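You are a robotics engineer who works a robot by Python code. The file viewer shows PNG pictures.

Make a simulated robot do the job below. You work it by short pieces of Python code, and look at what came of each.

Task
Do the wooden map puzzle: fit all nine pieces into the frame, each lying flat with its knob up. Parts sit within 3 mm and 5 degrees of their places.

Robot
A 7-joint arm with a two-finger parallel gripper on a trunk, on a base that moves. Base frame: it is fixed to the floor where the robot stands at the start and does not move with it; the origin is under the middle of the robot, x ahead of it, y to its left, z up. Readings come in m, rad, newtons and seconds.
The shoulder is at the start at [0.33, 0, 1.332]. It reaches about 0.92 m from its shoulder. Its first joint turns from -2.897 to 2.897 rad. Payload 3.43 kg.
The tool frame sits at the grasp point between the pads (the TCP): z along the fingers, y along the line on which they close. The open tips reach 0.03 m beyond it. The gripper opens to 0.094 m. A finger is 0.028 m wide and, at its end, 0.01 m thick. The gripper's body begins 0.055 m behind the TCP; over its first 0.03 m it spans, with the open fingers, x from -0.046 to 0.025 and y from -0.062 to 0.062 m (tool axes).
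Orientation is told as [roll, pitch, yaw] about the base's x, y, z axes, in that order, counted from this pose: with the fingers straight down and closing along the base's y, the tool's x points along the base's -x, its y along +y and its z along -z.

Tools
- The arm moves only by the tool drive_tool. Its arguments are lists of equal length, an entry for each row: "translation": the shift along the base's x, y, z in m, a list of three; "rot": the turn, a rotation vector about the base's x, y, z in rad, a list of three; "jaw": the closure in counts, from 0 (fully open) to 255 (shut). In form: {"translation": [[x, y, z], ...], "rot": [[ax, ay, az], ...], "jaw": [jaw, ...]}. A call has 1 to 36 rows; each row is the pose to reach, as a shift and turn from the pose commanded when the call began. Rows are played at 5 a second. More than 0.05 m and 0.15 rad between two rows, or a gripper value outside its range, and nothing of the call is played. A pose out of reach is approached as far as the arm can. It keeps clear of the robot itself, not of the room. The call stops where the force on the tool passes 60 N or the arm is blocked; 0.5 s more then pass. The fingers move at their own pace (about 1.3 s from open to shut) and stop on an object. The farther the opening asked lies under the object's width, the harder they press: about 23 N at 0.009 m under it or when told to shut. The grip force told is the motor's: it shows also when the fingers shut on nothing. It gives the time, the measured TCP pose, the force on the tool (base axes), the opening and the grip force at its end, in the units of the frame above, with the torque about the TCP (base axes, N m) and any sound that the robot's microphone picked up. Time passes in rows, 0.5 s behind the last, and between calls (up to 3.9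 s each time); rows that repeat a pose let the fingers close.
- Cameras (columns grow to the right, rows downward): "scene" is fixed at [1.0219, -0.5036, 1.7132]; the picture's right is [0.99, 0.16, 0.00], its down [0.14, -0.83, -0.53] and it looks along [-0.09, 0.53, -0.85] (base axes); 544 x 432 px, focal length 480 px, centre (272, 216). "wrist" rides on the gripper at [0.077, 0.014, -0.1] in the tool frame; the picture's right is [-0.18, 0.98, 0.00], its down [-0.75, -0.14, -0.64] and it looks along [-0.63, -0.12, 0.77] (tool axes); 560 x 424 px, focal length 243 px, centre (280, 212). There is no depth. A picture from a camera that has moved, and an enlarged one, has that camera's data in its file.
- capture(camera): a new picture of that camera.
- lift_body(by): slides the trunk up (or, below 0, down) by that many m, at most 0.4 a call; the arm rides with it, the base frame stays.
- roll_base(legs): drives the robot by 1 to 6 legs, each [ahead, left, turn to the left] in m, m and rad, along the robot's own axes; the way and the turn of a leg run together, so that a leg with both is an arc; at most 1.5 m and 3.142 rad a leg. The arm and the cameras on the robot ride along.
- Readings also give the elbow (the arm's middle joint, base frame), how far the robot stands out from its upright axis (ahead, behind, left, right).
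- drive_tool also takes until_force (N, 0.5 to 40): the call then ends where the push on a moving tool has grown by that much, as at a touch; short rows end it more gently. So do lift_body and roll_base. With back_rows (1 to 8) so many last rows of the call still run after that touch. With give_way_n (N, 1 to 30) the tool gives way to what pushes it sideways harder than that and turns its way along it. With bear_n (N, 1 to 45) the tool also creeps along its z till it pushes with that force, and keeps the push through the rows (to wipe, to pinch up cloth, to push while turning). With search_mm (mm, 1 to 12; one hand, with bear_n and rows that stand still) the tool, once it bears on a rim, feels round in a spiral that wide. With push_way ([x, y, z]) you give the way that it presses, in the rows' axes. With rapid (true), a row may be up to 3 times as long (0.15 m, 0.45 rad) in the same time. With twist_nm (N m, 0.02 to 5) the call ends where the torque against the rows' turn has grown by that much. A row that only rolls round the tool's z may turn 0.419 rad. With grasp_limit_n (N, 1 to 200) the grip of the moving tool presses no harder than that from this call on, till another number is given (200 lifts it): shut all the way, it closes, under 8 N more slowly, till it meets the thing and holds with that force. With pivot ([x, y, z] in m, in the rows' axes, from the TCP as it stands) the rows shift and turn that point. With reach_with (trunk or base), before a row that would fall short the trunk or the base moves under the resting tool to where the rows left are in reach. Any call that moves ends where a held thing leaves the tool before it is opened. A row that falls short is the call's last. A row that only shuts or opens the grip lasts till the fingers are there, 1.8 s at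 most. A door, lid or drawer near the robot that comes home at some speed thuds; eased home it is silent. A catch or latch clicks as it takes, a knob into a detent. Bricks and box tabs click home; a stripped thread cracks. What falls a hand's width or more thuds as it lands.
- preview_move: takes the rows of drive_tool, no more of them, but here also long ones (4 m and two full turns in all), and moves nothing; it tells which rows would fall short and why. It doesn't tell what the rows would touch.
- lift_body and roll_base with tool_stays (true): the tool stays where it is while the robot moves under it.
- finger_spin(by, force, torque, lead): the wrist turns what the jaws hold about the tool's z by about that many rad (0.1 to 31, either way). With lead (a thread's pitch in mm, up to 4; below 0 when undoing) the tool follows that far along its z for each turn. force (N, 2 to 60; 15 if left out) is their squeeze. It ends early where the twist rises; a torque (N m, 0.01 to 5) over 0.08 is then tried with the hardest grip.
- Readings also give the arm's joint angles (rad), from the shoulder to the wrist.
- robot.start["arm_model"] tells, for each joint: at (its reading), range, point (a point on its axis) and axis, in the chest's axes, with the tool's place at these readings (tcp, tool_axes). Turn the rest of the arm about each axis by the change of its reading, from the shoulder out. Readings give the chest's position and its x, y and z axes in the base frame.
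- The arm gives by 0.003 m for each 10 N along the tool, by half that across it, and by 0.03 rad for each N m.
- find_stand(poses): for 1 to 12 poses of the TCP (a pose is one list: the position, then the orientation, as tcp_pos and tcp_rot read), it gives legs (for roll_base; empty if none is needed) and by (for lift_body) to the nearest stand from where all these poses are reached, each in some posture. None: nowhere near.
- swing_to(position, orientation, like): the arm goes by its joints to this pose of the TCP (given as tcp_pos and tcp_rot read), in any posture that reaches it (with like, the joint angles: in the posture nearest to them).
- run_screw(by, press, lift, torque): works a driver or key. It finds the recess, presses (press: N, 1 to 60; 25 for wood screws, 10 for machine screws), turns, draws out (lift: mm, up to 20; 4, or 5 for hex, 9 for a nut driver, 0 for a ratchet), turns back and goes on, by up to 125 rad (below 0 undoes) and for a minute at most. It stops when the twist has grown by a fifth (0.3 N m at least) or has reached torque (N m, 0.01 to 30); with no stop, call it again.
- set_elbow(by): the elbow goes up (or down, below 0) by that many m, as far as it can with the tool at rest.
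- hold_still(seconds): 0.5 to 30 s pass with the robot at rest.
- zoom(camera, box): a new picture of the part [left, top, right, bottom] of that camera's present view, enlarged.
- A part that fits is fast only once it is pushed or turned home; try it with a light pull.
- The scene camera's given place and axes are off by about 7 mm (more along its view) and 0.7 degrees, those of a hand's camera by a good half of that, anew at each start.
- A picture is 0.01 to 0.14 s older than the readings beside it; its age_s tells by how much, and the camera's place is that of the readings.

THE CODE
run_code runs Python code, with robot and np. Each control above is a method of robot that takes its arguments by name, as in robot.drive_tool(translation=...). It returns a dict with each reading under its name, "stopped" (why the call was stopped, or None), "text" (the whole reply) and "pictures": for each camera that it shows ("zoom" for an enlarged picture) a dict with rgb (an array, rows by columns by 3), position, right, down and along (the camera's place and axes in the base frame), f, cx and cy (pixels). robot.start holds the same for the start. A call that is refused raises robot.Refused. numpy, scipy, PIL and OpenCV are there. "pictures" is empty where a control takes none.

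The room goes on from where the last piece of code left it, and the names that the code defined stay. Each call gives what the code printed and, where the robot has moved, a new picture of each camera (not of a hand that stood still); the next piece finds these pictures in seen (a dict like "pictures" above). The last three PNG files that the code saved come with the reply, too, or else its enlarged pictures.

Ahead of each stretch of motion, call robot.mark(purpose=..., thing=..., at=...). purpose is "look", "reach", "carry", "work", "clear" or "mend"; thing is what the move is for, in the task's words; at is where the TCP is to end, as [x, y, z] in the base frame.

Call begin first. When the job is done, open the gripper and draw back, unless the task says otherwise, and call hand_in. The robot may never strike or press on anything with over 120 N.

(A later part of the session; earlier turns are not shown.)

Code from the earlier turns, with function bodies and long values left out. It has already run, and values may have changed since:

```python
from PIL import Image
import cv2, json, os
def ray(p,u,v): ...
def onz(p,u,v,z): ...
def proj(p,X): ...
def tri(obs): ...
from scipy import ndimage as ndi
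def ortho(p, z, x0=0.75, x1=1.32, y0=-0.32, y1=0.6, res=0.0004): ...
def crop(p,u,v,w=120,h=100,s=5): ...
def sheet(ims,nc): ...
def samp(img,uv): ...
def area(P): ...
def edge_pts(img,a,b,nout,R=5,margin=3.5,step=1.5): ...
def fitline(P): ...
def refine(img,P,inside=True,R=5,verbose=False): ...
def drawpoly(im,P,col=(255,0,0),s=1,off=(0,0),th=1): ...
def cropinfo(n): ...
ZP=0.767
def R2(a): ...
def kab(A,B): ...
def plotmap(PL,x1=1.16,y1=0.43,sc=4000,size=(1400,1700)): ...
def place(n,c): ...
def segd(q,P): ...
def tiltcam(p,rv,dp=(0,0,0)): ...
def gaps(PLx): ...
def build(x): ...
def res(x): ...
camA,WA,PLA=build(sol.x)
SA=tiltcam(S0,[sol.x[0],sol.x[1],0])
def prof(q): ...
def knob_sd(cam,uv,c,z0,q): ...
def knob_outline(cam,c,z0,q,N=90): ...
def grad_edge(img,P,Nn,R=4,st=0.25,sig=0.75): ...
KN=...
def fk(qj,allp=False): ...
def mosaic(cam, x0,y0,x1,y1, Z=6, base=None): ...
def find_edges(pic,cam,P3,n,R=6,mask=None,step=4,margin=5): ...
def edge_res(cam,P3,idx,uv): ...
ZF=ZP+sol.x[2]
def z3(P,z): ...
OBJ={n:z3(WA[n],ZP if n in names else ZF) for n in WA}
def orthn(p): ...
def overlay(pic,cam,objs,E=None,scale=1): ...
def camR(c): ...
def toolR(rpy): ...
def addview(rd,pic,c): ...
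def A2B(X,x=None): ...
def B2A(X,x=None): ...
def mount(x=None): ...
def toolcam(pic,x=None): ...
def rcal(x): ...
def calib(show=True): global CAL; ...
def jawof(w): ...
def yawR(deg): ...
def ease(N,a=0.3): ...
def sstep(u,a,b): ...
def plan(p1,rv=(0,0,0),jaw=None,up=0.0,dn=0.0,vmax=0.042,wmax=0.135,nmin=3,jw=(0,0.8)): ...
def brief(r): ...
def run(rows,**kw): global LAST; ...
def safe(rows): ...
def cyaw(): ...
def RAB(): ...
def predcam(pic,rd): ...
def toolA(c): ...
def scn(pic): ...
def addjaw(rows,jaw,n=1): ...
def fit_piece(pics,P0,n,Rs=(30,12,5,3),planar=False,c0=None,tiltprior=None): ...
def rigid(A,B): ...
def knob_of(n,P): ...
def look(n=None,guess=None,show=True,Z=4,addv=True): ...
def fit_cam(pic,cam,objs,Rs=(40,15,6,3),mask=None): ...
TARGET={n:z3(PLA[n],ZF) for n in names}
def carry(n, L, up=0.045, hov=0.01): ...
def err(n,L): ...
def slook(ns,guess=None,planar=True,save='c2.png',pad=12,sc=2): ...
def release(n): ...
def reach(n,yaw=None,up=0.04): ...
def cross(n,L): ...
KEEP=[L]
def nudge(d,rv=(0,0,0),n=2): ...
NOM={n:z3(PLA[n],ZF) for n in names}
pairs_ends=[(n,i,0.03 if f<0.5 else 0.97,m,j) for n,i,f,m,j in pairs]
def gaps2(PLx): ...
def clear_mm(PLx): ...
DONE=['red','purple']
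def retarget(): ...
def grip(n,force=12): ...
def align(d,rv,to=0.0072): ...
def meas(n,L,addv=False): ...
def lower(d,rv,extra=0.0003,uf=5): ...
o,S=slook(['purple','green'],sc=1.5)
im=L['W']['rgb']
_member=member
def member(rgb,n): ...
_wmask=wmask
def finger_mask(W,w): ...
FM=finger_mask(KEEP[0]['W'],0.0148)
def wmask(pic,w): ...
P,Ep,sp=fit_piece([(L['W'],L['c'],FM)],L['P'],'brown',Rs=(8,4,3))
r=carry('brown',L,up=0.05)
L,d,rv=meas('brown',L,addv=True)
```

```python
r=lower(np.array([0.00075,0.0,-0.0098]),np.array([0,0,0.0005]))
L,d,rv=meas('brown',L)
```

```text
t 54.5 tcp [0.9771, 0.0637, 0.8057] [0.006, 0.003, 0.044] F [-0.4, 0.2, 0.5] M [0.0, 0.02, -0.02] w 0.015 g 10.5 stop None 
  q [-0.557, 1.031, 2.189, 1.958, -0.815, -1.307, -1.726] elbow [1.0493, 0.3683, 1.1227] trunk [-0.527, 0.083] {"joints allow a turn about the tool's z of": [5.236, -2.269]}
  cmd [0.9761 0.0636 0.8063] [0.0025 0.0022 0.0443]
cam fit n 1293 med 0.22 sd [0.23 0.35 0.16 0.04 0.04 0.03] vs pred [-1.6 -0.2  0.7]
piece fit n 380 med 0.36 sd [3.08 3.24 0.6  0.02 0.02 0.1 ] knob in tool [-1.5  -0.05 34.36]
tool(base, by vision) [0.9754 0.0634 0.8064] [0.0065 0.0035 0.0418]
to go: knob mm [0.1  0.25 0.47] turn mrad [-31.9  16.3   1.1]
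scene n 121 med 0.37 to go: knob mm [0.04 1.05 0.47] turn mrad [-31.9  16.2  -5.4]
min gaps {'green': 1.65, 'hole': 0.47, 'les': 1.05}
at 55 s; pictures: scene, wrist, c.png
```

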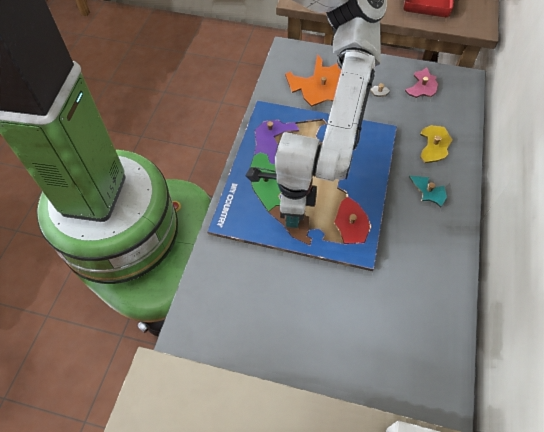

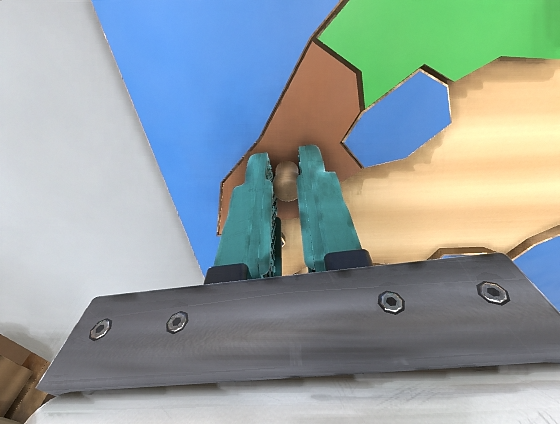

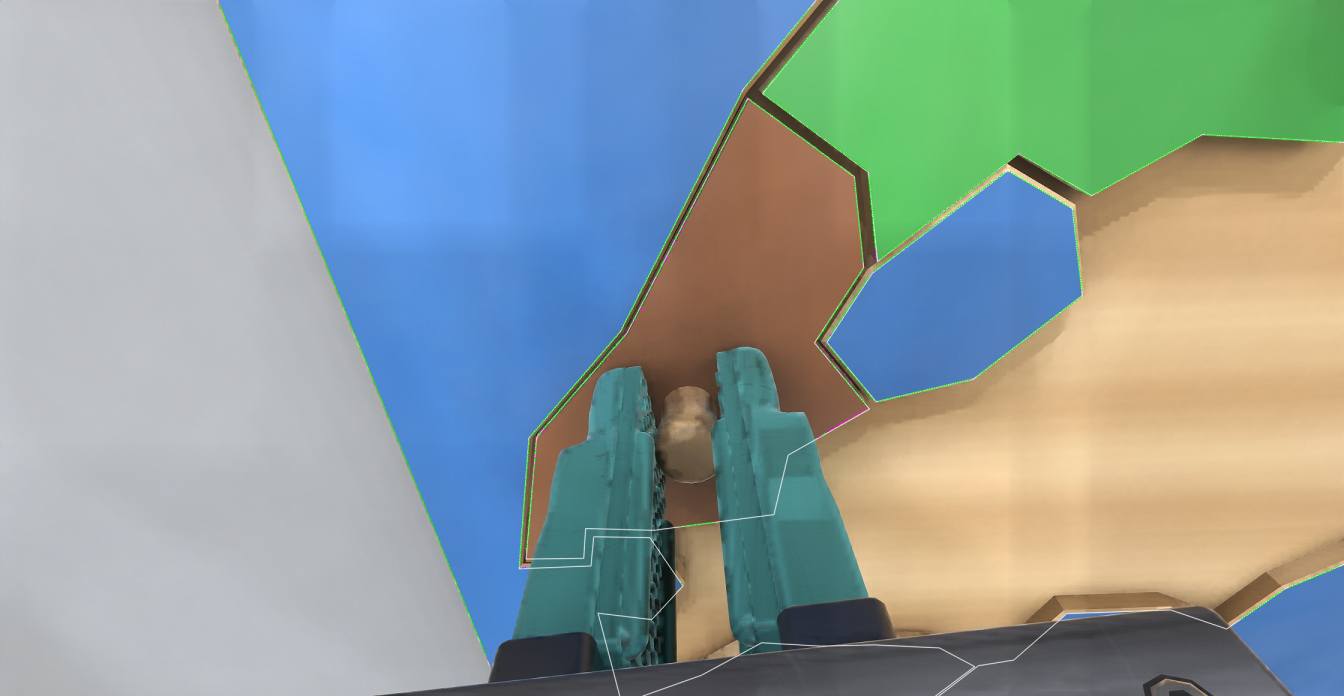

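```python
r=release('brown'); assert r['width']>0.025
r=reach('orange')
DONE.append('brown')
o,S=slook(['brown','green','purple'],guess={**OBJ,'brown':TARGET['brown']},sc=1.3); OBJ.update(o); retarget()
L=look(); print('knob in tool',(L['Rt'].T@(np.r_[KN['orange'],ZP]-L['pt'])*1000).round(2))
```

```text
t 55.3 tcp [0.9754, 0.0636, 0.8057] [0.006, 0.003, 0.044] F [-0.1, -0.3, 0.8] M [0.02, 0.03, -0.02] w 0.0301 g 0.0 stop None 
  q [-0.557, 1.03, 2.189, 1.96, -0.813, -1.307, -1.728] elbow [1.0495, 0.3668, 1.123] trunk [-0.527, 0.083] {'mean force': [0.31, -0.14, 0.26], "joints allow a turn about the tool's z of": [5.236, -2.269]}
  cmd [0.9761 0.0636 0.8063] [0.0025 0.0022 0.0443]
t 59.7 tcp [0.9981, 0.5233, 0.7997] [0.005, 0.001, 0.043] F [0.4, -0.8, -0.9] M [0.01, -0.01, 0.0] w 0.0301 g 0.1 stop None 
  q [-1.728, 1.293, 2.239, 1.618, -1.185, -0.951, -0.154] elbow [0.7465, 0.5819, 1.2057] trunk [-0.527, 0.083] {"joints allow a turn about the tool's z of": [2.443, -4.887]}
  cmd [0.9989 0.5231 0.8002] [0.0025 0.0022 0.0443]
scene: frame moved mm [0.19 0.15 0.  ] mrad 0.2 376
scene brown n 179 med 0.51 to go: knob mm [0.63 1.4  0.  ] turn mrad [ 0.  -0.  -0.5]
scene green n 204 med 0.2 to go: knob mm [ 0.31 -1.9   0.  ] turn mrad [-0.  -0.   0.5]
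scene purple n 218 med 0.1 to go: knob mm [ 0.54 -0.1   0.  ] turn mrad [ 0.  -0.   2.9]
orange mrad 0.1 mm [0.22 0.41] min gap 0.51 | white mrad 0.9 mm [ 0.21 -0.06] min gap 1.11 | pink mrad -0.9 mm [0.3  0.12] min gap 0.69 | yellow mrad -8.3 mm [ 0.06 -0.03] min gap 0.71 | teal mrad -0.6 mm [-0.12 -0.25] min gap 0.71 | 
cam fit n 1403 med 0.31 sd [0.25 0.34 0.14 0.04 0.04 0.03] vs pred [0.5 1.  0.7]
tool(base, by vision) [0.9983 0.5239 0.8002] [0.0021 0.0048 0.0408]
knob in tool [-0.75 -0.9  33.98]
at 60 s; pictures: scene, wrist, c2.png, c.png
```

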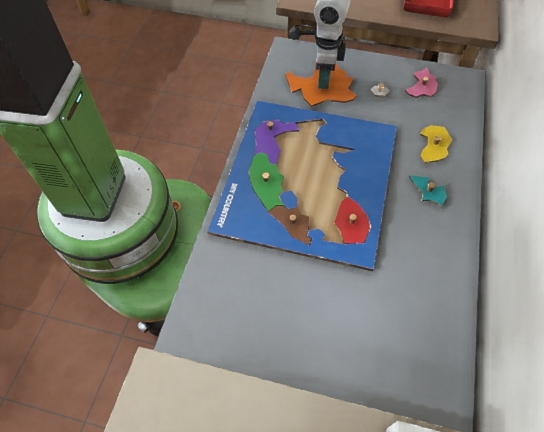

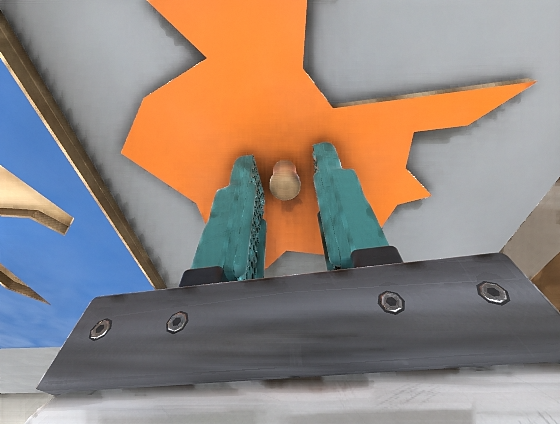

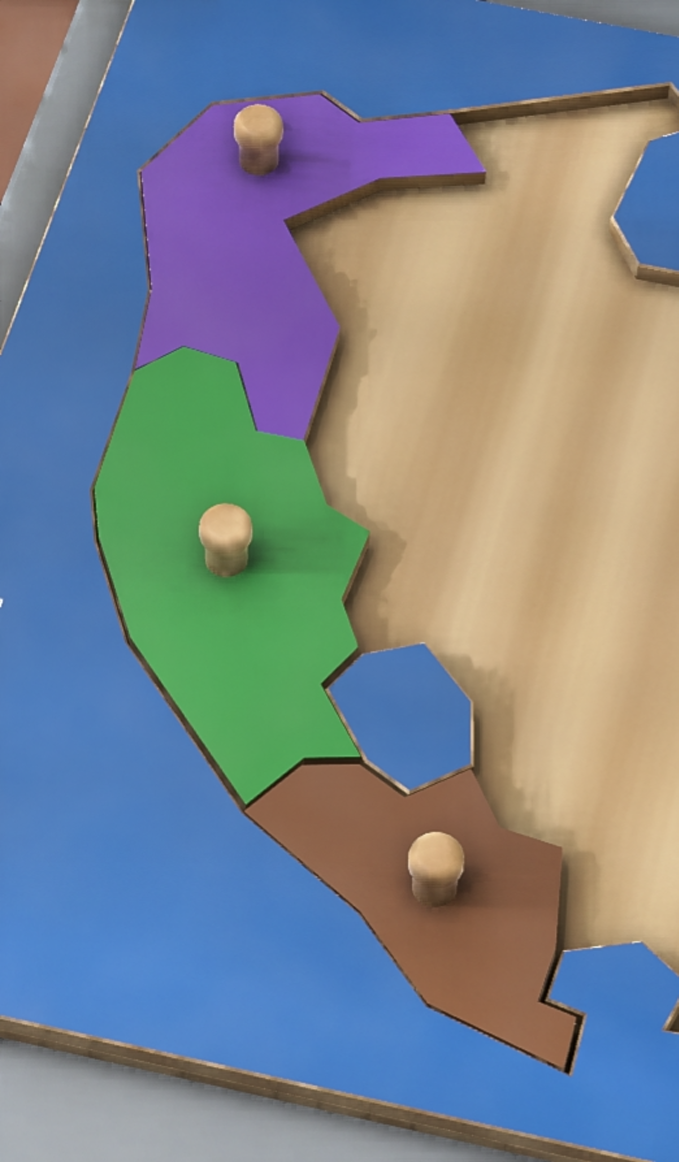

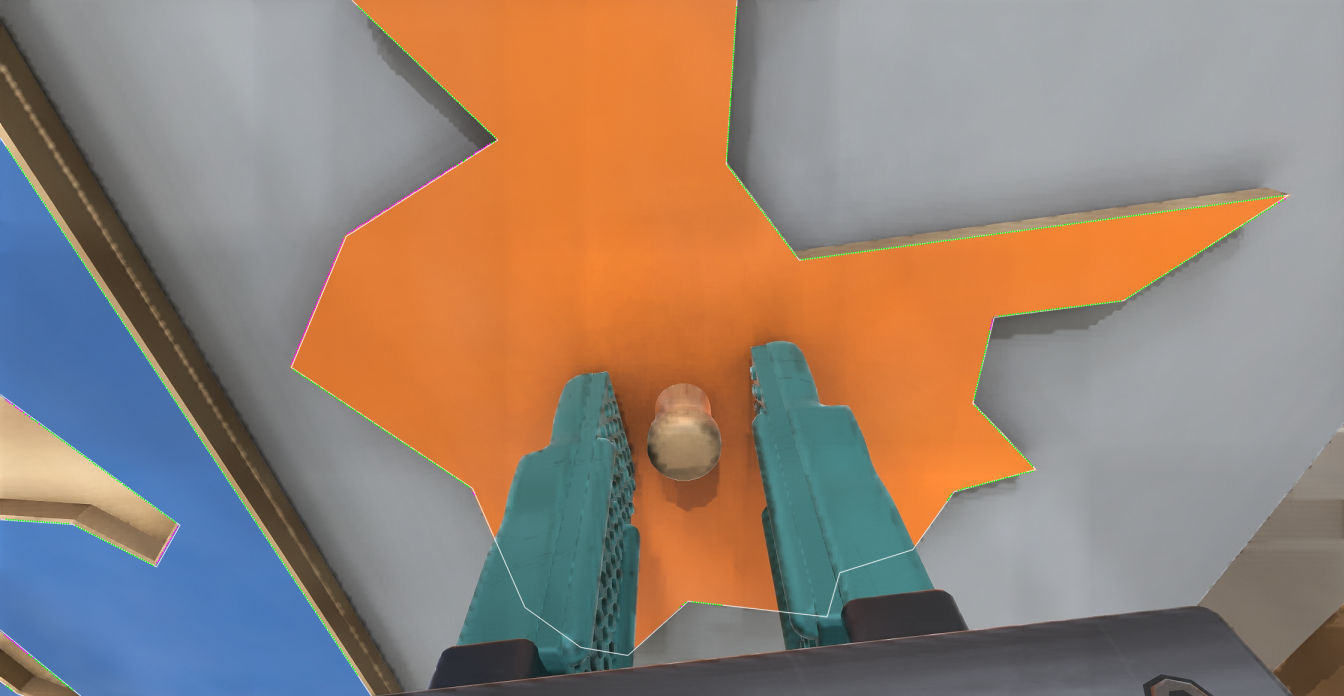

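```python
KEEP.append(L); calib(False)
L=grip('orange',14)
r=carry('orange',L,up=0.048)
L,d,rv=meas('orange',L,addv=True)
```

```text
t 61.1 tcp [0.9978, 0.5234, 0.8] [0.004, 0.001, 0.043] F [-1.1, -0.3, 1.3] M [0.03, 0.03, 0.03] w 0.0151 g 14.0 stop None 
  q [-1.73, 1.293, 2.239, 1.62, -1.187, -0.951, -0.152] elbow [0.7453, 0.5817, 1.2097] trunk [-0.527, 0.083] {'mean force': [0.06, 0.01, 0.55], "joints allow a turn about the tool's z of": [2.443, -4.887]}
  cmd [0.9989 0.5231 0.8002] [0.0025 0.0022 0.0443]
cam fit n 541 med 0.08 sd [1.61 1.39 1.28 0.46 0.18 0.47] vs pred [-1.9 -1.  -0.3]
piece fit n 964 med 0.17 sd [0.29 0.43 0.11 0.01 0.01 0.02] knob in tool [-0.55  0.33 34.18]
tool(base, by vision) [0.9966 0.523  0.8003] [ 0.0043 -0.0064  0.0504]
t 65.8 tcp [0.9783, 0.2789, 0.8166] [0.002, 0.005, -1.609] F [-0.1, -0.9, -0.9] M [0.02, 0.03, 0.04] w 0.0151 g 13.2 stop None 
  q [-1.192, 1.307, 2.424, 2.098, -0.817, -1.054, 0.374] elbow [0.9244, 0.5493, 1.2067] trunk [-0.527, 0.083] {"joints allow a turn about the tool's z of": [2.793, -4.712]}
  cmd [0.9789 0.2788 0.8164] [ 0.0025  0.0022 -1.6115]
cam fit n 1796 med 0.33 sd [0.21 0.14 0.08 0.03 0.03 0.02] vs pred [ 0.6 -0.  -0.3]
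piece fit n 799 med 0.2 sd [0.5  0.53 0.13 0.01 0.01 0.03] knob in tool [-0.53  0.36 34.19]
tool(base, by vision) [0.9787 0.2788 0.8164] [ 8.00e-04  3.90e-03 -1.61e+00]
to go: knob mm [ 0.23 -0.12 -9.99] turn mrad [-1.5 -3.  -1.4]
scene n 278 med 0.17 to go: knob mm [ 0.51 -0.58 -9.99] turn mrad [-1.5 -3.  -1.7]
min gaps {'purple': 0.49, 'green': 0.52, 'hole': 0.28}
at 66 s; pictures: scene, wrist, c.png
```

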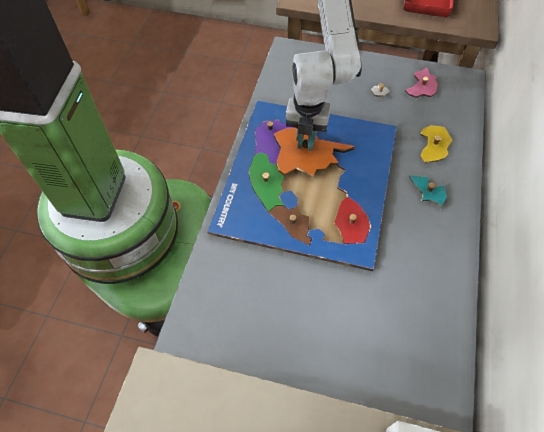

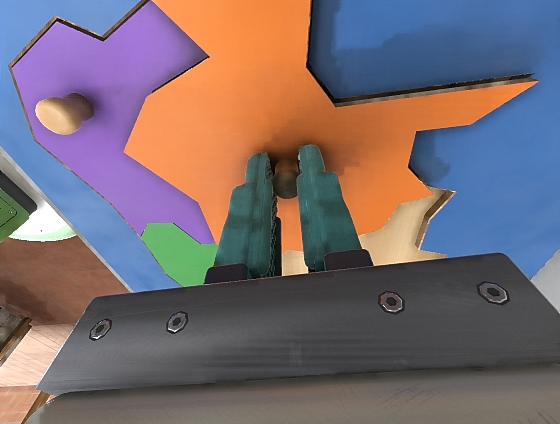

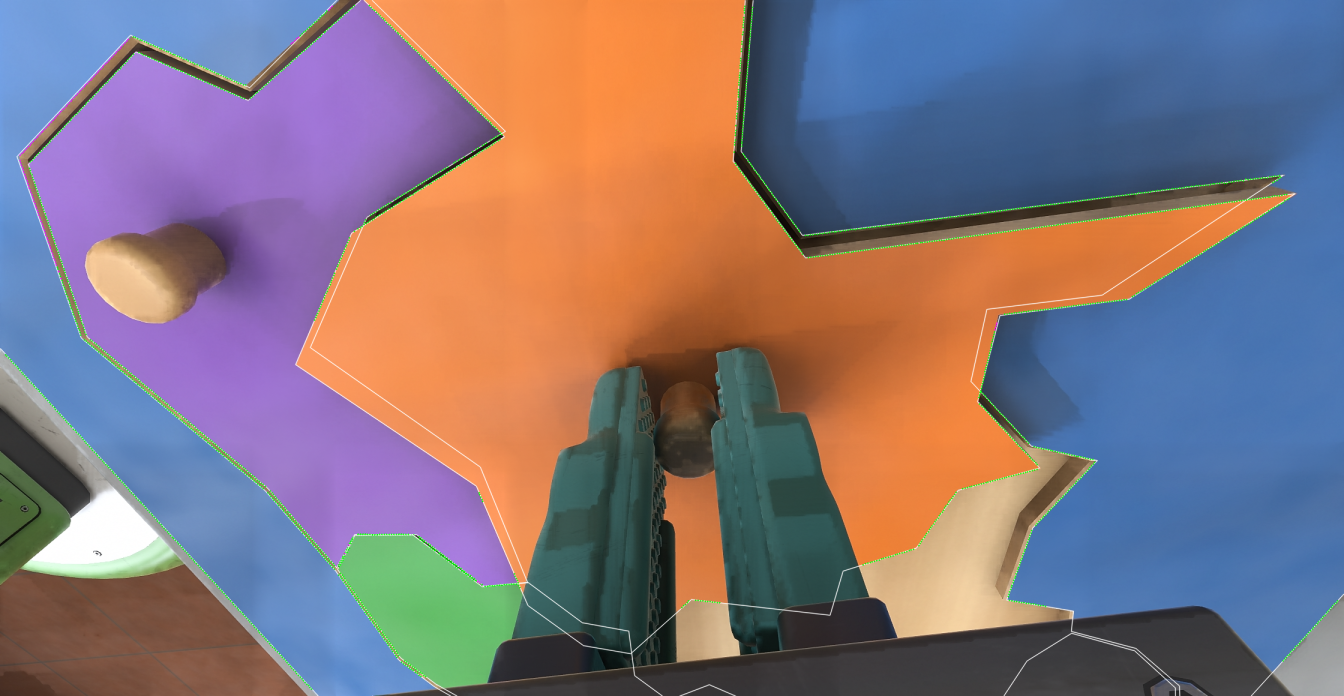

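```python
r=lower(np.array([0.00035,-0.0002,-0.0099]),np.array([0,0,-0.0013]))
L,d,rv=meas('orange',L)
```

```text
t 67.4 tcp [0.979, 0.2789, 0.806] [0.002, 0.005, -1.611] F [-0.4, -0.1, 1.1] M [0.01, 0.03, -0.05] w 0.0151 g 13.5 stop None 
  q [-1.189, 1.292, 2.436, 2.07, -0.806, -1.038, 0.38] elbow [0.9222, 0.5434, 1.202] trunk [-0.527, 0.083] {"joints allow a turn about the tool's z of": [2.793, -4.712]}
  cmd [0.9792 0.2785 0.8063] [ 0.0025  0.0022 -1.6128]
cam fit n 2160 med 0.27 sd [0.19 0.12 0.07 0.02 0.02 0.02] vs pred [0.5 0.5 0.3]
piece fit n 665 med 0.17 sd [0.53 0.62 0.15 0.01 0.01 0.03] knob in tool [-0.56  0.37 34.15]
tool(base, by vision) [0.9794 0.2793 0.8064] [ 1.2000e-03  4.0000e-03 -1.6105e+00]
to go: knob mm [-0.56 -0.63  0.03] turn mrad [-0.  -1.9 -0. ]
scene n 240 med 0.27 to go: knob mm [-0.31 -0.98  0.03] turn mrad [-0.  -1.9 -0.5]
min gaps {'purple': 0.16, 'green': 1.34, 'hole': -0.27}
at 67 s; pictures: scene, wrist, c.png
```

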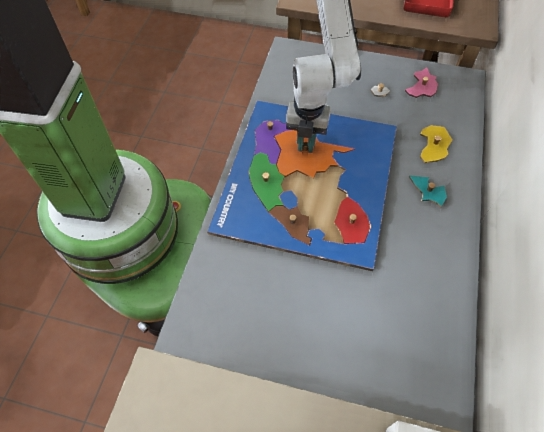

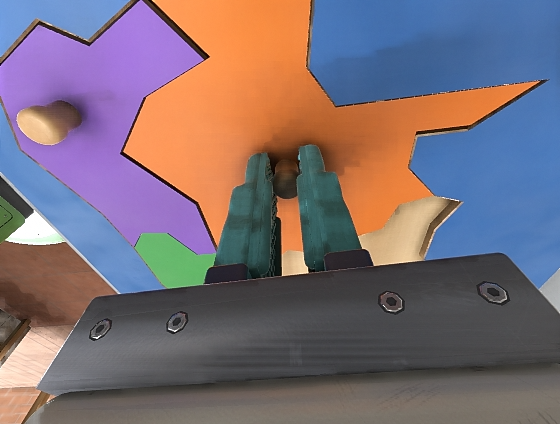

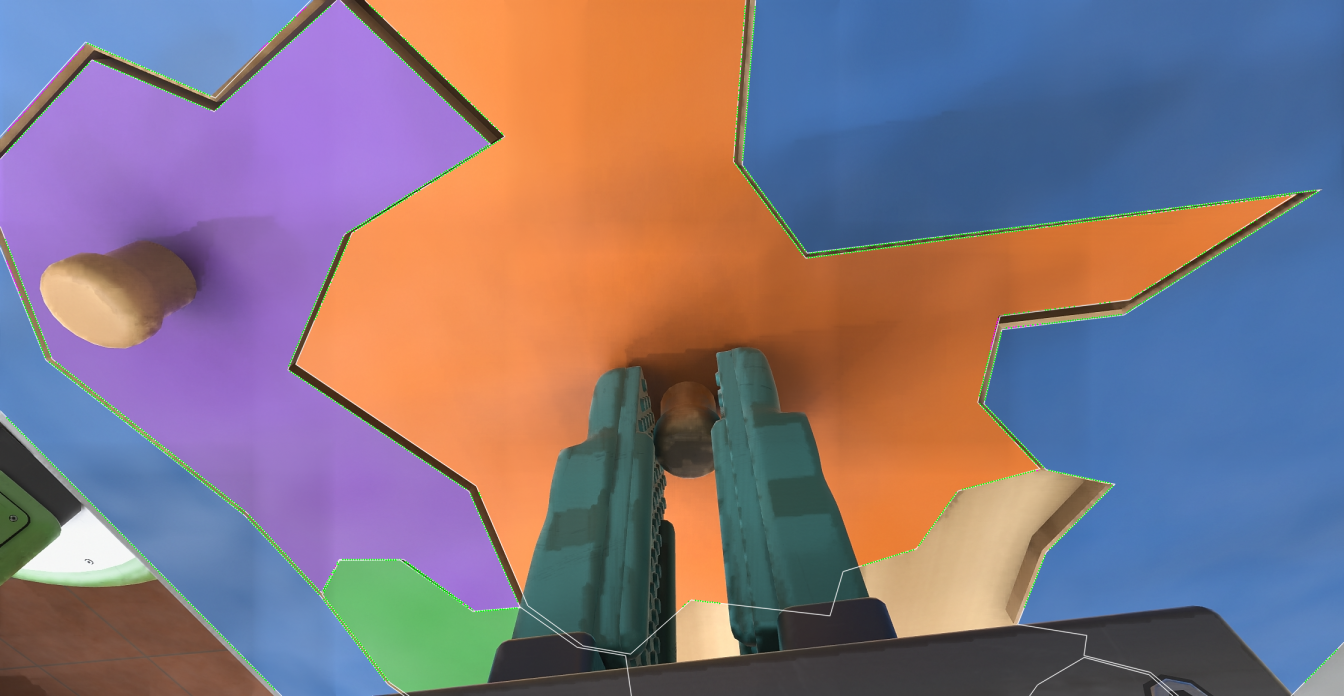

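```python
OBJ['orange']=z3(L['P'][:,:2],ZF)
r=release('orange'); assert r['width']>0.025
r=reach('yellow'); print(r['stands out'][0]+0.443)
DONE.append('orange')
def member(rgb,n):
    if n!='brown': return _member(rgb,n)
    hsv=cv2.cvtColor(rgb.astype(np.float32)/255,cv2.COLOR_RGB2HSV); h,s,v=hsv[...,0],hsv[...,1],hsv[...,2]
    return (h>10)&(h<26)&(s>0.3)&(v>0.36)&(v<0.8)
def nominal():
    for n in DONE:
        Rr,t=rigid(NOM[n],OBJ[n]); print('  ',n,'from nominal mm',((knob_of(n,OBJ[n])-knob_of(n,NOM[n]))*1000).round(2),'deg',np.degrees(Rr.as_rotvec()).round(2))
o,S=slook(['brown','green','purple','orange'],guess=OBJ,sc=1.3); OBJ.update(o); nominal(); retarget()
L=look(); print('knob in tool',(L['Rt'].T@(np.r_[KN['yellow'],ZP]-L['pt'])*1000).round(2))
```

```text
t 68.1 tcp [0.9792, 0.2791, 0.8057] [0.002, 0.005, -1.611] F [0.2, 0.0, -0.3] M [0.0, -0.02, 0.0] w 0.0302 g 0.2 stop None 
  q [-1.189, 1.292, 2.436, 2.07, -0.806, -1.038, 0.38] elbow [0.9222, 0.5434, 1.202] trunk [-0.527, 0.083] {'mean force': [0.07, -0.36, 0.67], "joints allow a turn about the tool's z of": [2.793, -4.712]}
  cmd [0.9792 0.2785 0.8063] [ 0.0025  0.0022 -1.6128]
t 71.9 tcp [1.3023, 0.3554, 0.7985] [0.002, 0.003, -1.609] F [0.3, -0.4, 0.4] M [0.01, 0.03, 0.0] w 0.0302 g 0.1 stop None 
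  q [-0.766, 1.211, 2.035, 0.906, -1.545, -0.993, 1.379] elbow [1.0418, 0.441, 1.1856] trunk [-0.527, 0.083] {"joints allow a turn about the tool's z of": [1.571, -4.363]}
  cmd [1.3026 0.3547 0.8002] [ 0.0025  0.0022 -1.6128]
1.37
scene: frame moved mm [0.08 0.14 0.  ] mrad -0.1 655
scene brown n 181 med 0.3 to go: knob mm [0.74 0.3  0.  ] turn mrad [-0.   0.  -2.9]
scene green n 204 med 0.19 to go: knob mm [ 0.3  -1.93  0.  ] turn mrad [-0.   0.   0.9]
scene purple n 218 med 0.13 to go: knob mm [ 0.53 -0.09  0.  ] turn mrad [0.  0.  3.1]
scene orange n 298 med 0.23 to go: knob mm [-0.43 -0.76  0.  ] turn mrad [-0.   0.  -0.6]
   red from nominal mm [0.45 0.38 0.  ] deg [ 0.   -0.   -0.79]
   purple from nominal mm [-0.53  0.09  0.  ] deg [ 0.    0.   -0.18]
   green from nominal mm [-0.53  1.21  0.  ] deg [-0.    0.    0.34]
   brown from nominal mm [-1.02 -0.36  0.  ] deg [-0.   -0.    0.13]
   orange from nominal mm [0.64 1.18 0.  ] deg [ 0.   -0.    0.04]
white mrad 0.5 mm [0.16 0.01] min gap 1.12 | pink mrad -2.4 mm [0.36 0.21] min gap 0.59 | yellow mrad -8.4 mm [0.04 0.3 ] min gap 0.72 | teal mrad -0.2 mm [-0.16 -0.22] min gap 0.73 | 
cam fit n 664 med 0.29 sd [0.61 0.46 0.22 0.07 0.08 0.08] vs pred [-0.1 -0.5  1.9]
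tool(base, by vision) [1.3021 0.3554 0.8   ] [ 5.0000e-04  8.6000e-03 -1.6084e+00]
knob in tool [-0.9   0.58 33.84]
at 72 s; pictures: scene, wrist, c2.png, c.png
```

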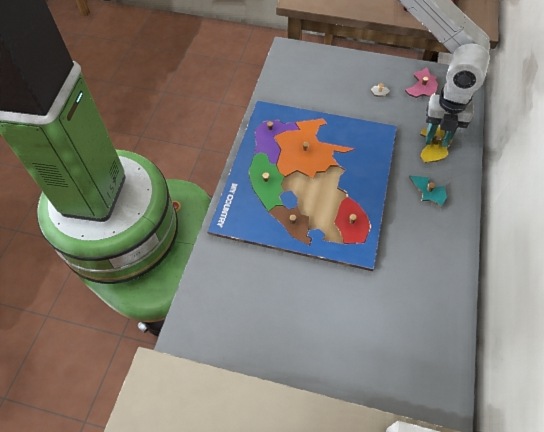

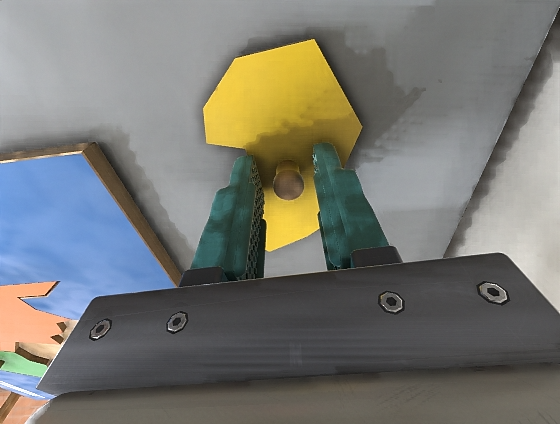

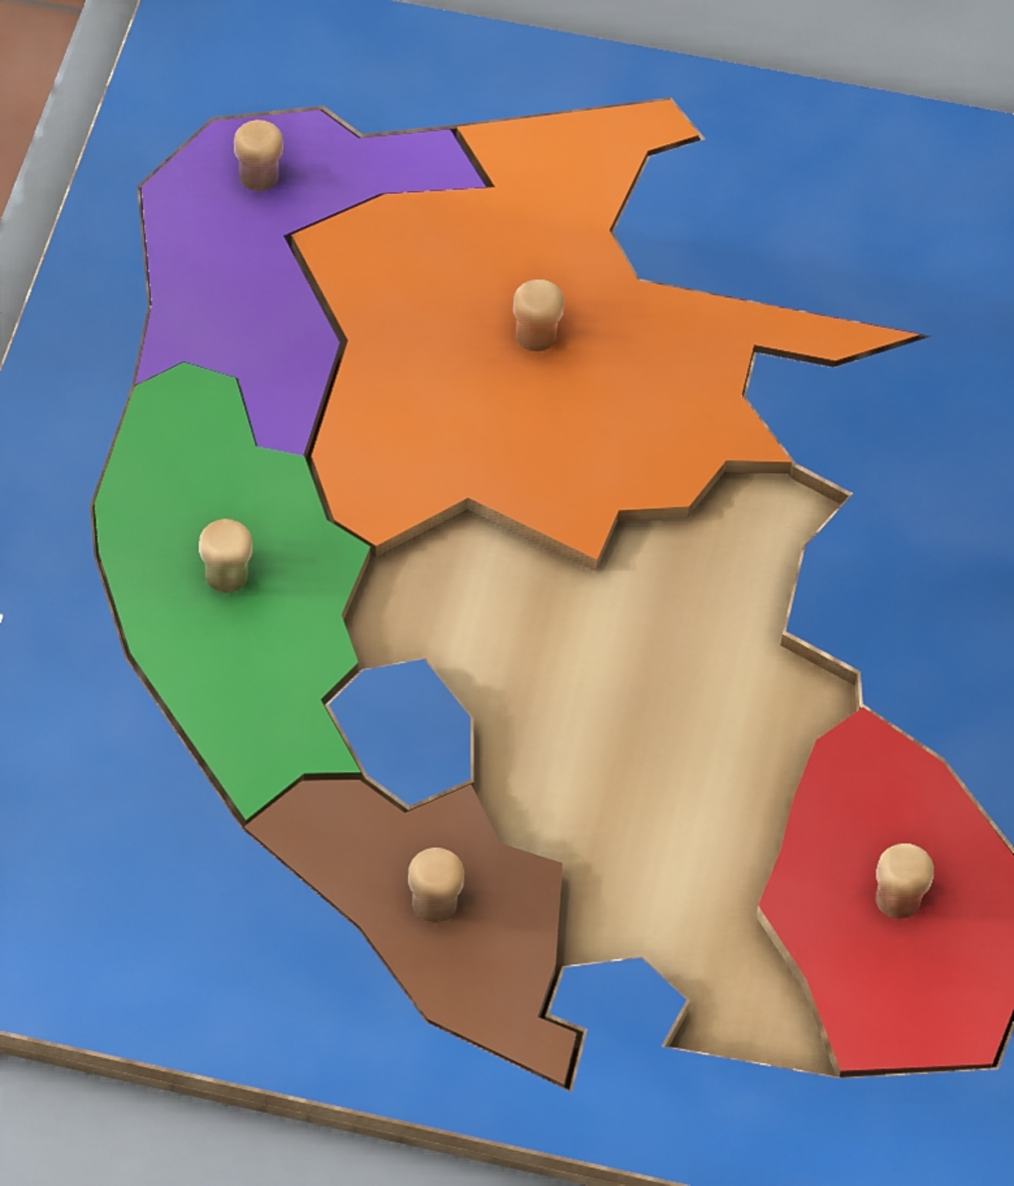

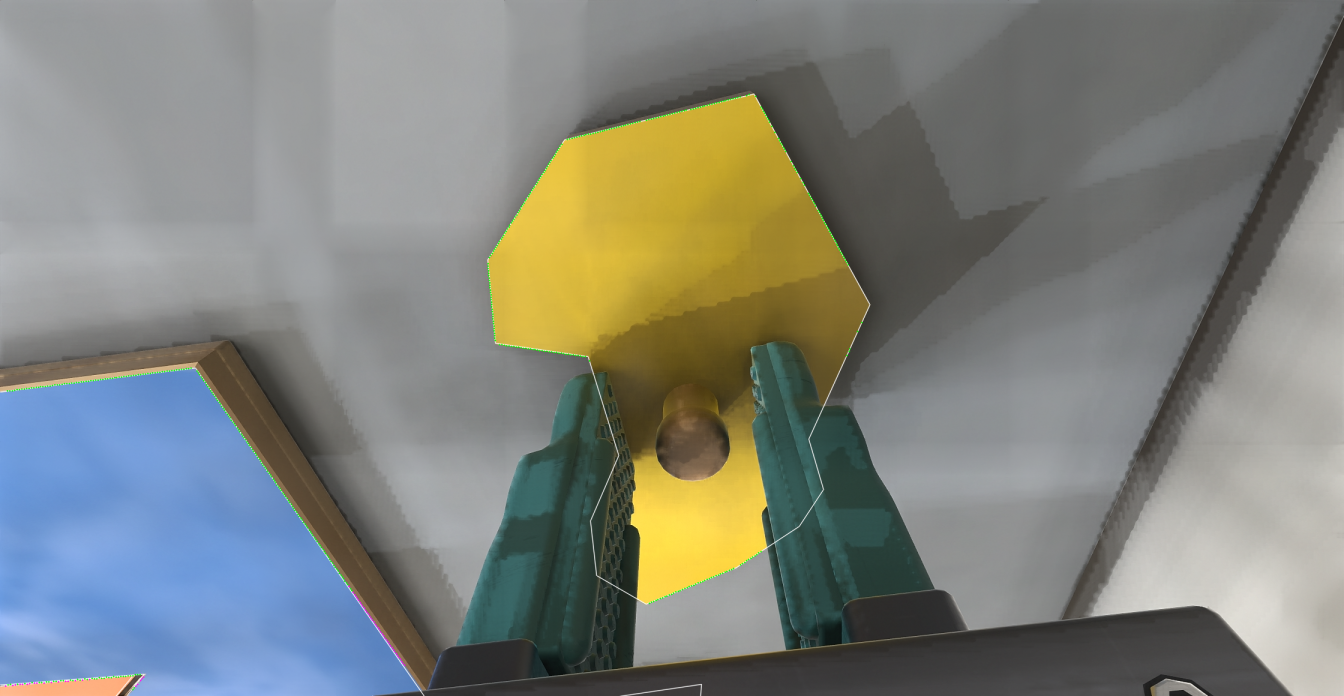

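```python
def member(rgb,n):
    if n not in('brown','yellow'): return _member(rgb,n)
    hsv=cv2.cvtColor(rgb.astype(np.float32)/255,cv2.COLOR_RGB2HSV); h,s,v=hsv[...,0],hsv[...,1],hsv[...,2]
    if n=='yellow': return (h>41)&(h<58)&(s>0.55)&(v>0.25)
    return (h>10)&(h<26)&(s>0.3)&(v>0.36)&(v<0.8)
def gaprep(n,P):
    X=dict(PLA); X.update({m:OBJ[m][:,:2] for m in DONE}); X[n]=P[:,:2]; g=clear_mm(X)
    print('min gaps',{m:float(g[sel].min().round(2)) for m in DONE+['hole','les'] for sel in [np.array([{p[0],p[3]}=={n,m} for p in pairs_ends])] if sel.any()})
def meas(n,L,addv=False):
    L=look(n,L['Pc'],addv=addv); print('wrist',end=' '); d,rv=err(n,L); KEEP.append(L)
    U=proj(SA,L['P']); a=np.floor(U.min(0)-10); b=np.ceil(U.max(0)+10); S=scn(mosaic('scene',a[0],a[1],b[0],b[1])); L['S']=S
    P,Ep,sp=fit_piece([(S,S,None)],L['P'],n,Rs=(5,3),planar=True); print('scene n',len(sp.fun),'med',np.median(abs(sp.fun)).round(2),end=' '); err(n,dict(P=P))
    P,Ep,sp=fit_piece([(L['W'],L['c'],L['m']),(S,S,None),(S,S,None)],L['P'],n,Rs=(5,3)); print('joint',end=' '); d,rv=err(n,dict(P=P)); L['PJ']=P
    gaprep(n,P)
    Image.fromarray(cv2.resize(S['rgb'],None,fx=2,fy=2,interpolation=cv2.INTER_CUBIC)).save('c2.png')
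    return L,d,rv
calib(False)
L=grip('yellow')
r=carry('yellow',L,up=0.048)
L,d,rv=meas('yellow',L,addv=True)
```

```text
t 73.0 tcp [1.3028, 0.3555, 0.7985] [0.001, 0.003, -1.611] F [-0.7, 0.4, 0.4] M [0.03, 0.05, -0.02] w 0.0149 g 10.6 stop None 
  q [-0.766, 1.211, 2.032, 0.901, -1.546, -0.993, 1.382] elbow [1.0422, 0.4404, 1.1845] trunk [-0.527, 0.083] {'mean force': [-0.17, 0.16, 0.0], "joints allow a turn about the tool's z of": [1.571, -4.363]}
  cmd [1.3026 0.3547 0.8002] [ 0.0025  0.0022 -1.6128]
cam fit n 352 med 0.07 sd [1.07 1.45 0.88 0.26 0.18 0.46] vs pred [-0.8 -0.7  0.5]
piece fit n 343 med 0.12 sd [0.95 1.51 0.74 0.03 0.01 0.04] knob in tool [-7.900e-01  1.000e-02  3.369e+01]
tool(base, by vision) [1.302  0.3548 0.799 ] [ 4.0000e-04  2.7000e-03 -1.6108e+00]
t 77.0 tcp [0.9886, 0.1537, 0.8152] [-0.001, 0.001, -0.875] F [-0.1, -0.3, 1.0] M [-0.01, -0.01, 0.02] w 0.0148 g 11.8 stop None 
  q [-0.881, 1.108, 2.278, 2.059, -0.798, -1.264, -0.6] elbow [0.9959, 0.4601, 1.1472] trunk [-0.527, 0.083] {"joints allow a turn about the tool's z of": [4.189, -3.316]}
  cmd [0.9878 0.1519 0.8158] [ 0.0025  0.0022 -0.8759]
cam fit n 2144 med 0.35 sd [0.16 0.14 0.14 0.03 0.03 0.01] vs pred [-0.5 -0.9  0. ]
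piece fit n 318 med 0.15 sd [1.45 1.23 0.75 0.02 0.02 0.04] knob in tool [-7.500e-01  1.000e-02  3.372e+01]
tool(base, by vision) [0.9879 0.1529 0.8151] [-0.0009  0.0026 -0.8759]
wrist to go: knob mm [-0.01 -0.96 -9.24] turn mrad [ 3.5 -2.6  0.7]
scene n 125 med 0.17 to go: knob mm [ 0.35 -1.13 -9.24] turn mrad [ 3.5 -2.5  0. ]
joint to go: knob mm [ 0.06 -0.94 -9.36] turn mrad [ 3.1 -2.6  2.3]
min gaps {'green': 1.35, 'brown': 2.07, 'orange': 0.33, 'les': 0.69}
at 77 s; pictures: scene, wrist, c.png, c2.png
```

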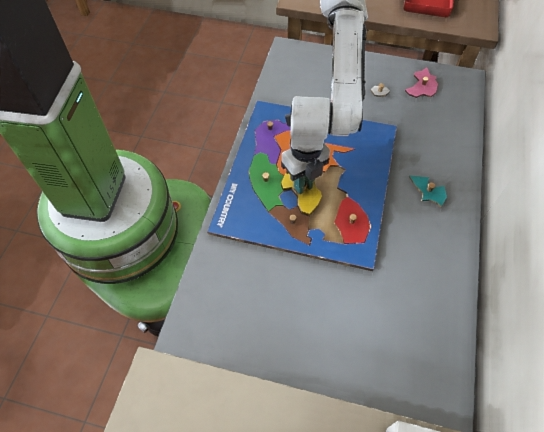

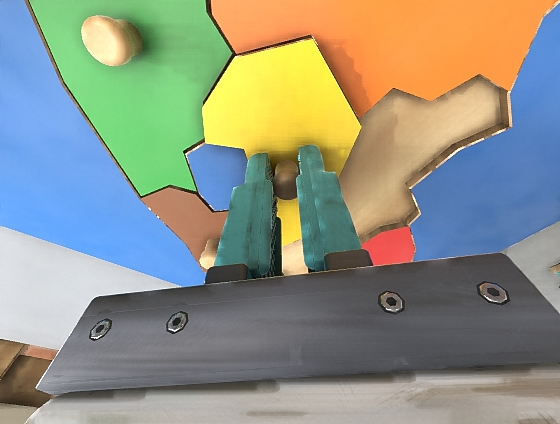

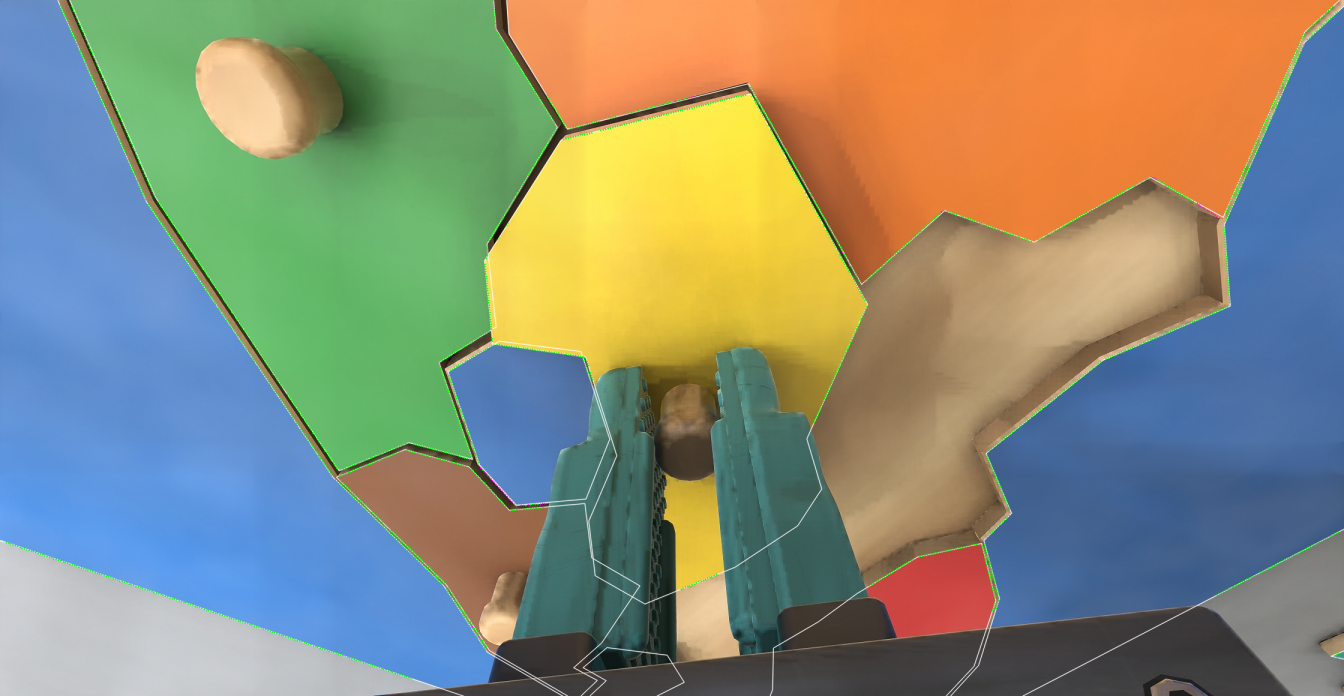

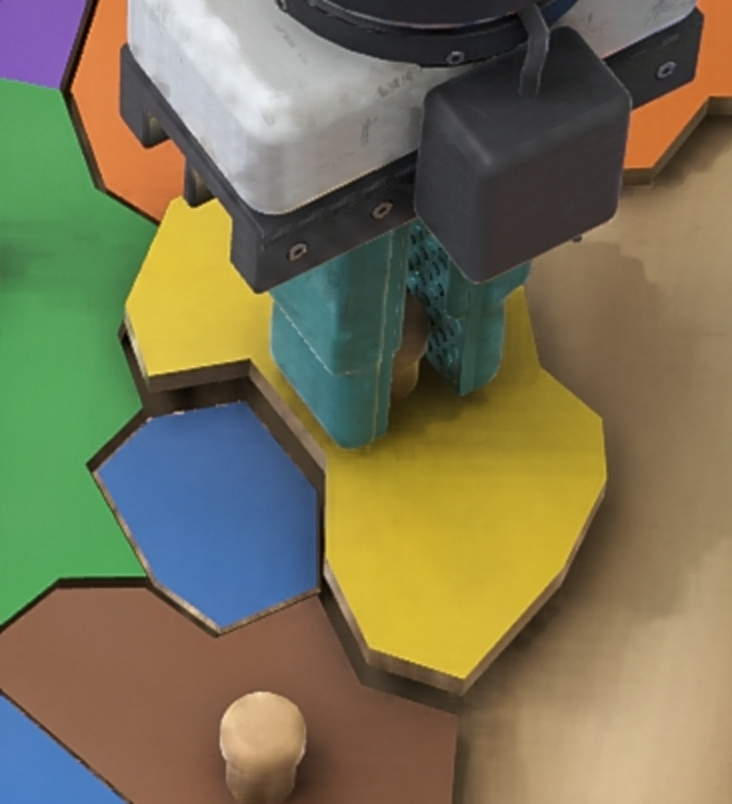

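```python
r=lower(np.array([-0.0002,-0.0009,-0.0093]),np.array([0,0,0.0015]))
L,d,rv=meas('yellow',L)
```

```text
t 78.4 tcp [0.9888, 0.1514, 0.8059] [-0.003, 0.001, -0.875] F [-0.4, 0.0, -1.4] M [-0.01, 0.0, 0.01] w 0.0148 g 11.8 stop None 
  q [-0.878, 1.093, 2.288, 2.035, -0.784, -1.251, -0.597] elbow [0.9945, 0.4572, 1.141] trunk [-0.527, 0.083] {"joints allow a turn about the tool's z of": [4.189, -3.316]}
  cmd [0.9876 0.151  0.8063] [ 0.0025  0.0022 -0.8744]
cam fit n 2148 med 0.44 sd [0.15 0.14 0.17 0.03 0.03 0.01] vs pred [-1.6 -0.5  0.1]
piece fit n 276 med 0.15 sd [1.44 1.98 0.79 0.03 0.02 0.07] knob in tool [-0.79 -0.04 33.71]
tool(base, by vision) [0.9872 0.151  0.8059] [-0.0012  0.0015 -0.876 ]
wrist to go: knob mm [0.68 1.1  0.02] turn mrad [ 7.8 -0.9 -1.2]
scene n 127 med 0.16 to go: knob mm [0.83 0.75 0.02] turn mrad [ 7.8 -0.9 -2.4]
joint to go: knob mm [ 0.74  1.1  -0.15] turn mrad [ 8.2 -3.3 -0.4]
min gaps {'green': -0.14, 'brown': 0.27, 'orange': 1.44, 'les': -0.14}
at 78 s; pictures: scene, wrist, c.png, c2.png
```

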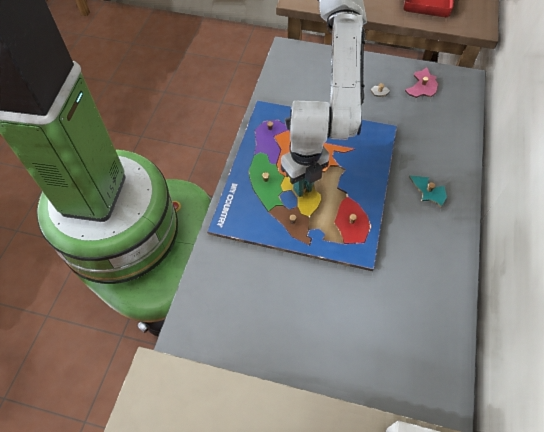

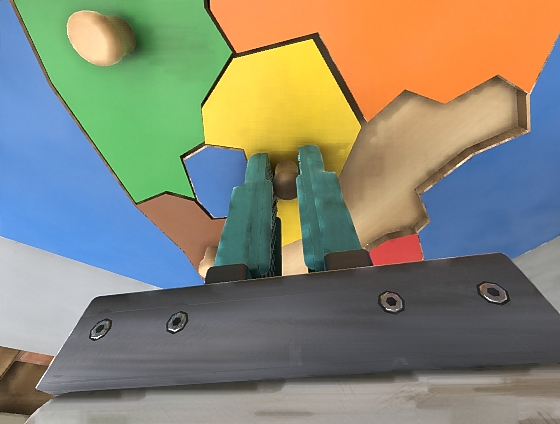

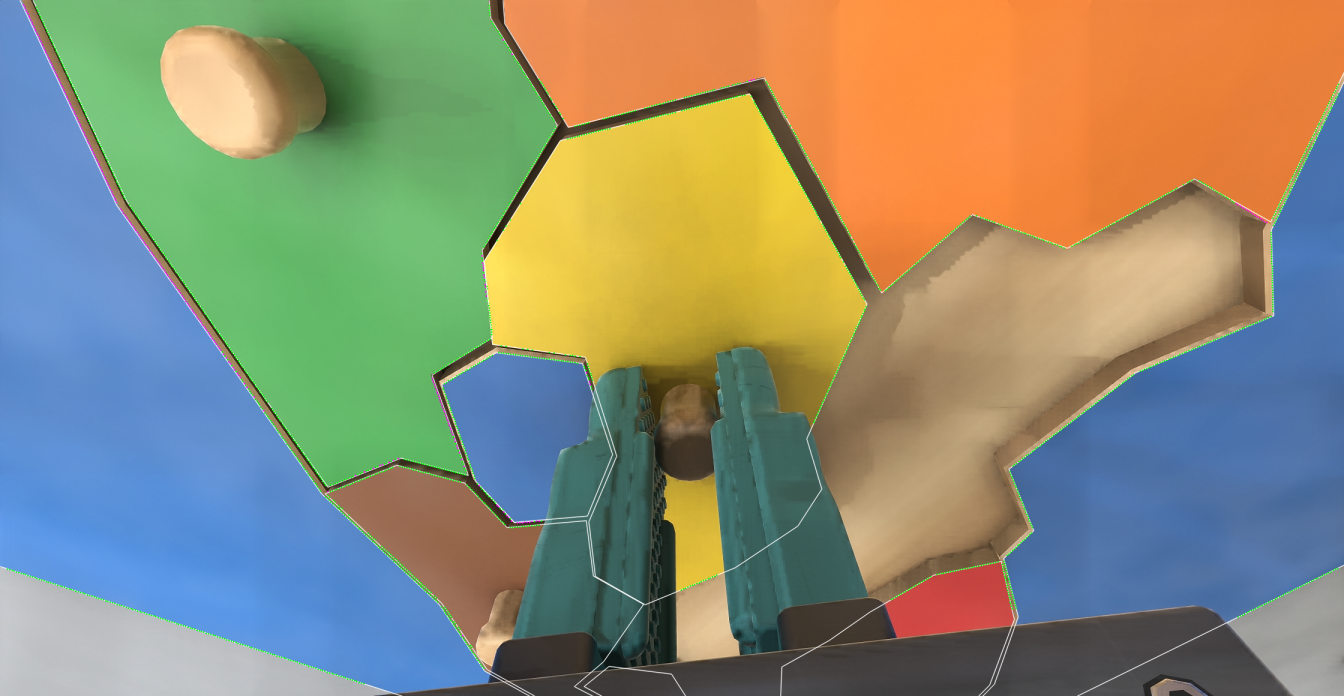

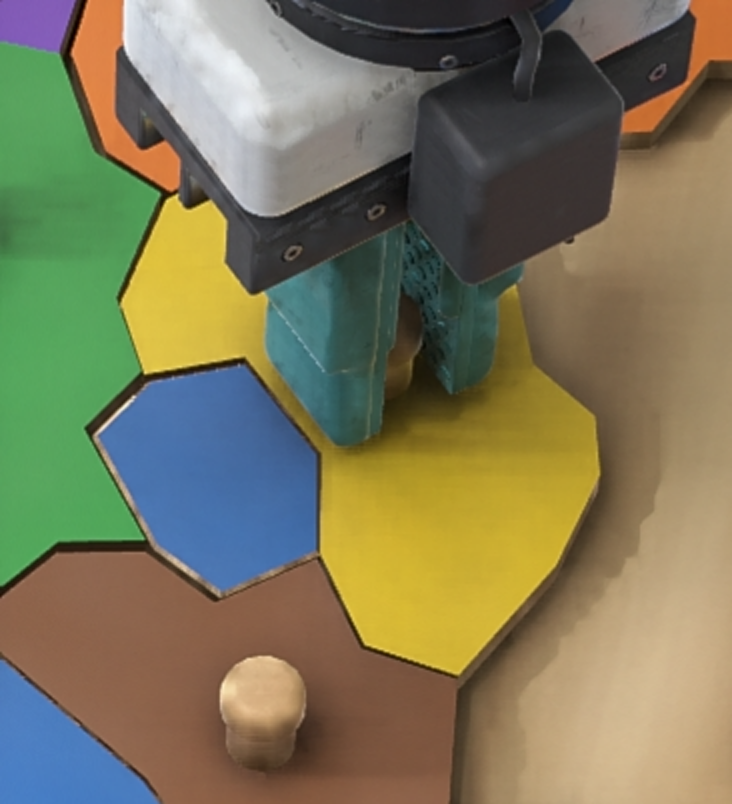

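```python
OBJ['yellow']=z3(L['PJ'][:,:2],ZF)
r=release('yellow'); assert r['width']>0.025
r=reach('pink',yaw=45); print(r['stands out'][0]+0.443)
DONE.append('yellow')
o,S=slook(DONE,guess=OBJ,sc=1.3); OBJ.update(o); nominal(); retarget()
L=look(); print('knob in tool',(L['Rt'].T@(np.r_[KN['pink'],ZP]-L['pt'])*1000).round(2))
```

```text
t 79.2 tcp [0.9888, 0.1514, 0.8056] [-0.003, 0.001, -0.875] F [-0.3, 0.1, -0.2] M [0.04, -0.02, 0.02] w 0.0299 g 0.0 stop None 
  q [-0.878, 1.093, 2.288, 2.035, -0.785, -1.251, -0.595] elbow [0.9945, 0.4572, 1.141] trunk [-0.527, 0.083] {'mean force': [0.12, 0.21, 0.0], "joints allow a turn about the tool's z of": [4.189, -3.316]}
  cmd [0.9876 0.151  0.8063] [ 0.0025  0.0022 -0.8744]
t 83.9 tcp [1.2751, 0.5648, 0.7991] [-0.001, 0.008, -0.088] F [-0.9, -0.7, -0.5] M [0.02, -0.05, -0.01] w 0.0299 g 0.0 stop None 
  q [-0.906, 1.134, 1.874, 0.431, -1.651, -1.056, 0.518] elbow [1.0043, 0.464, 1.1613] trunk [-0.527, 0.083] {"joints allow a turn about the tool's z of": [2.443, -3.491]}
  cmd [1.2742 0.564  0.7998] [ 0.0025  0.0022 -0.089 ]
1.325
scene: frame moved mm [0.04 0.15 0.  ] mrad -0.4 699
scene red n 174 med 0.19 to go: knob mm [-0.49 -0.39  0.  ] turn mrad [ 0.  0. 14.]
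scene purple n 219 med 0.14 to go: knob mm [ 0.54 -0.09  0.  ] turn mrad [0.  0.  3.1]
scene green n 204 med 0.21 to go: knob mm [ 0.46 -1.95  0.  ] turn mrad [-0.   0.   2.8]
scene brown n 180 med 0.69 to go: knob mm [0.7  0.29 0.  ] turn mrad [ 0. -0. -3.]
scene orange n 287 med 0.26 to go: knob mm [-0.44 -0.77  0.  ] turn mrad [-0.   0.  -0.5]
scene yellow n 176 med 0.16 to go: knob mm [0.78 0.97 0.  ] turn mrad [ 0.   0.  -2.8]
   red from nominal mm [0.49 0.39 0.  ] deg [-0.  -0.  -0.8]
   purple from nominal mm [-0.54  0.09  0.  ] deg [ 0.    0.   -0.18]
   green from nominal mm [-0.69  1.23  0.  ] deg [-0.    0.    0.23]
   brown from nominal mm [-0.99 -0.36  0.  ] deg [ 0.   -0.    0.13]
   orange from nominal mm [0.65 1.19 0.  ] deg [ 0.   -0.    0.04]
   yellow from nominal mm [-0.74 -0.67  0.  ] deg [-0.    0.   -0.32]
white mrad 3.6 mm [-0.02 -0.  ] min gap 1.09 | pink mrad -2.6 mm [0.3  0.14] min gap 0.64 | teal mrad 1.3 mm [-0.21 -0.22] min gap 0.69 | 
cam fit n 512 med 0.18 sd [1.02 0.84 0.4  0.1  0.15 0.07] vs pred [-1.5 -0.5 -0.7]
tool(base, by vision) [1.2741 0.564  0.7989] [-0.003   0.0023 -0.0892]
knob in tool [-0.22  0.13 33.03]
at 84 s; pictures: scene, wrist, c2.png, c.png
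```

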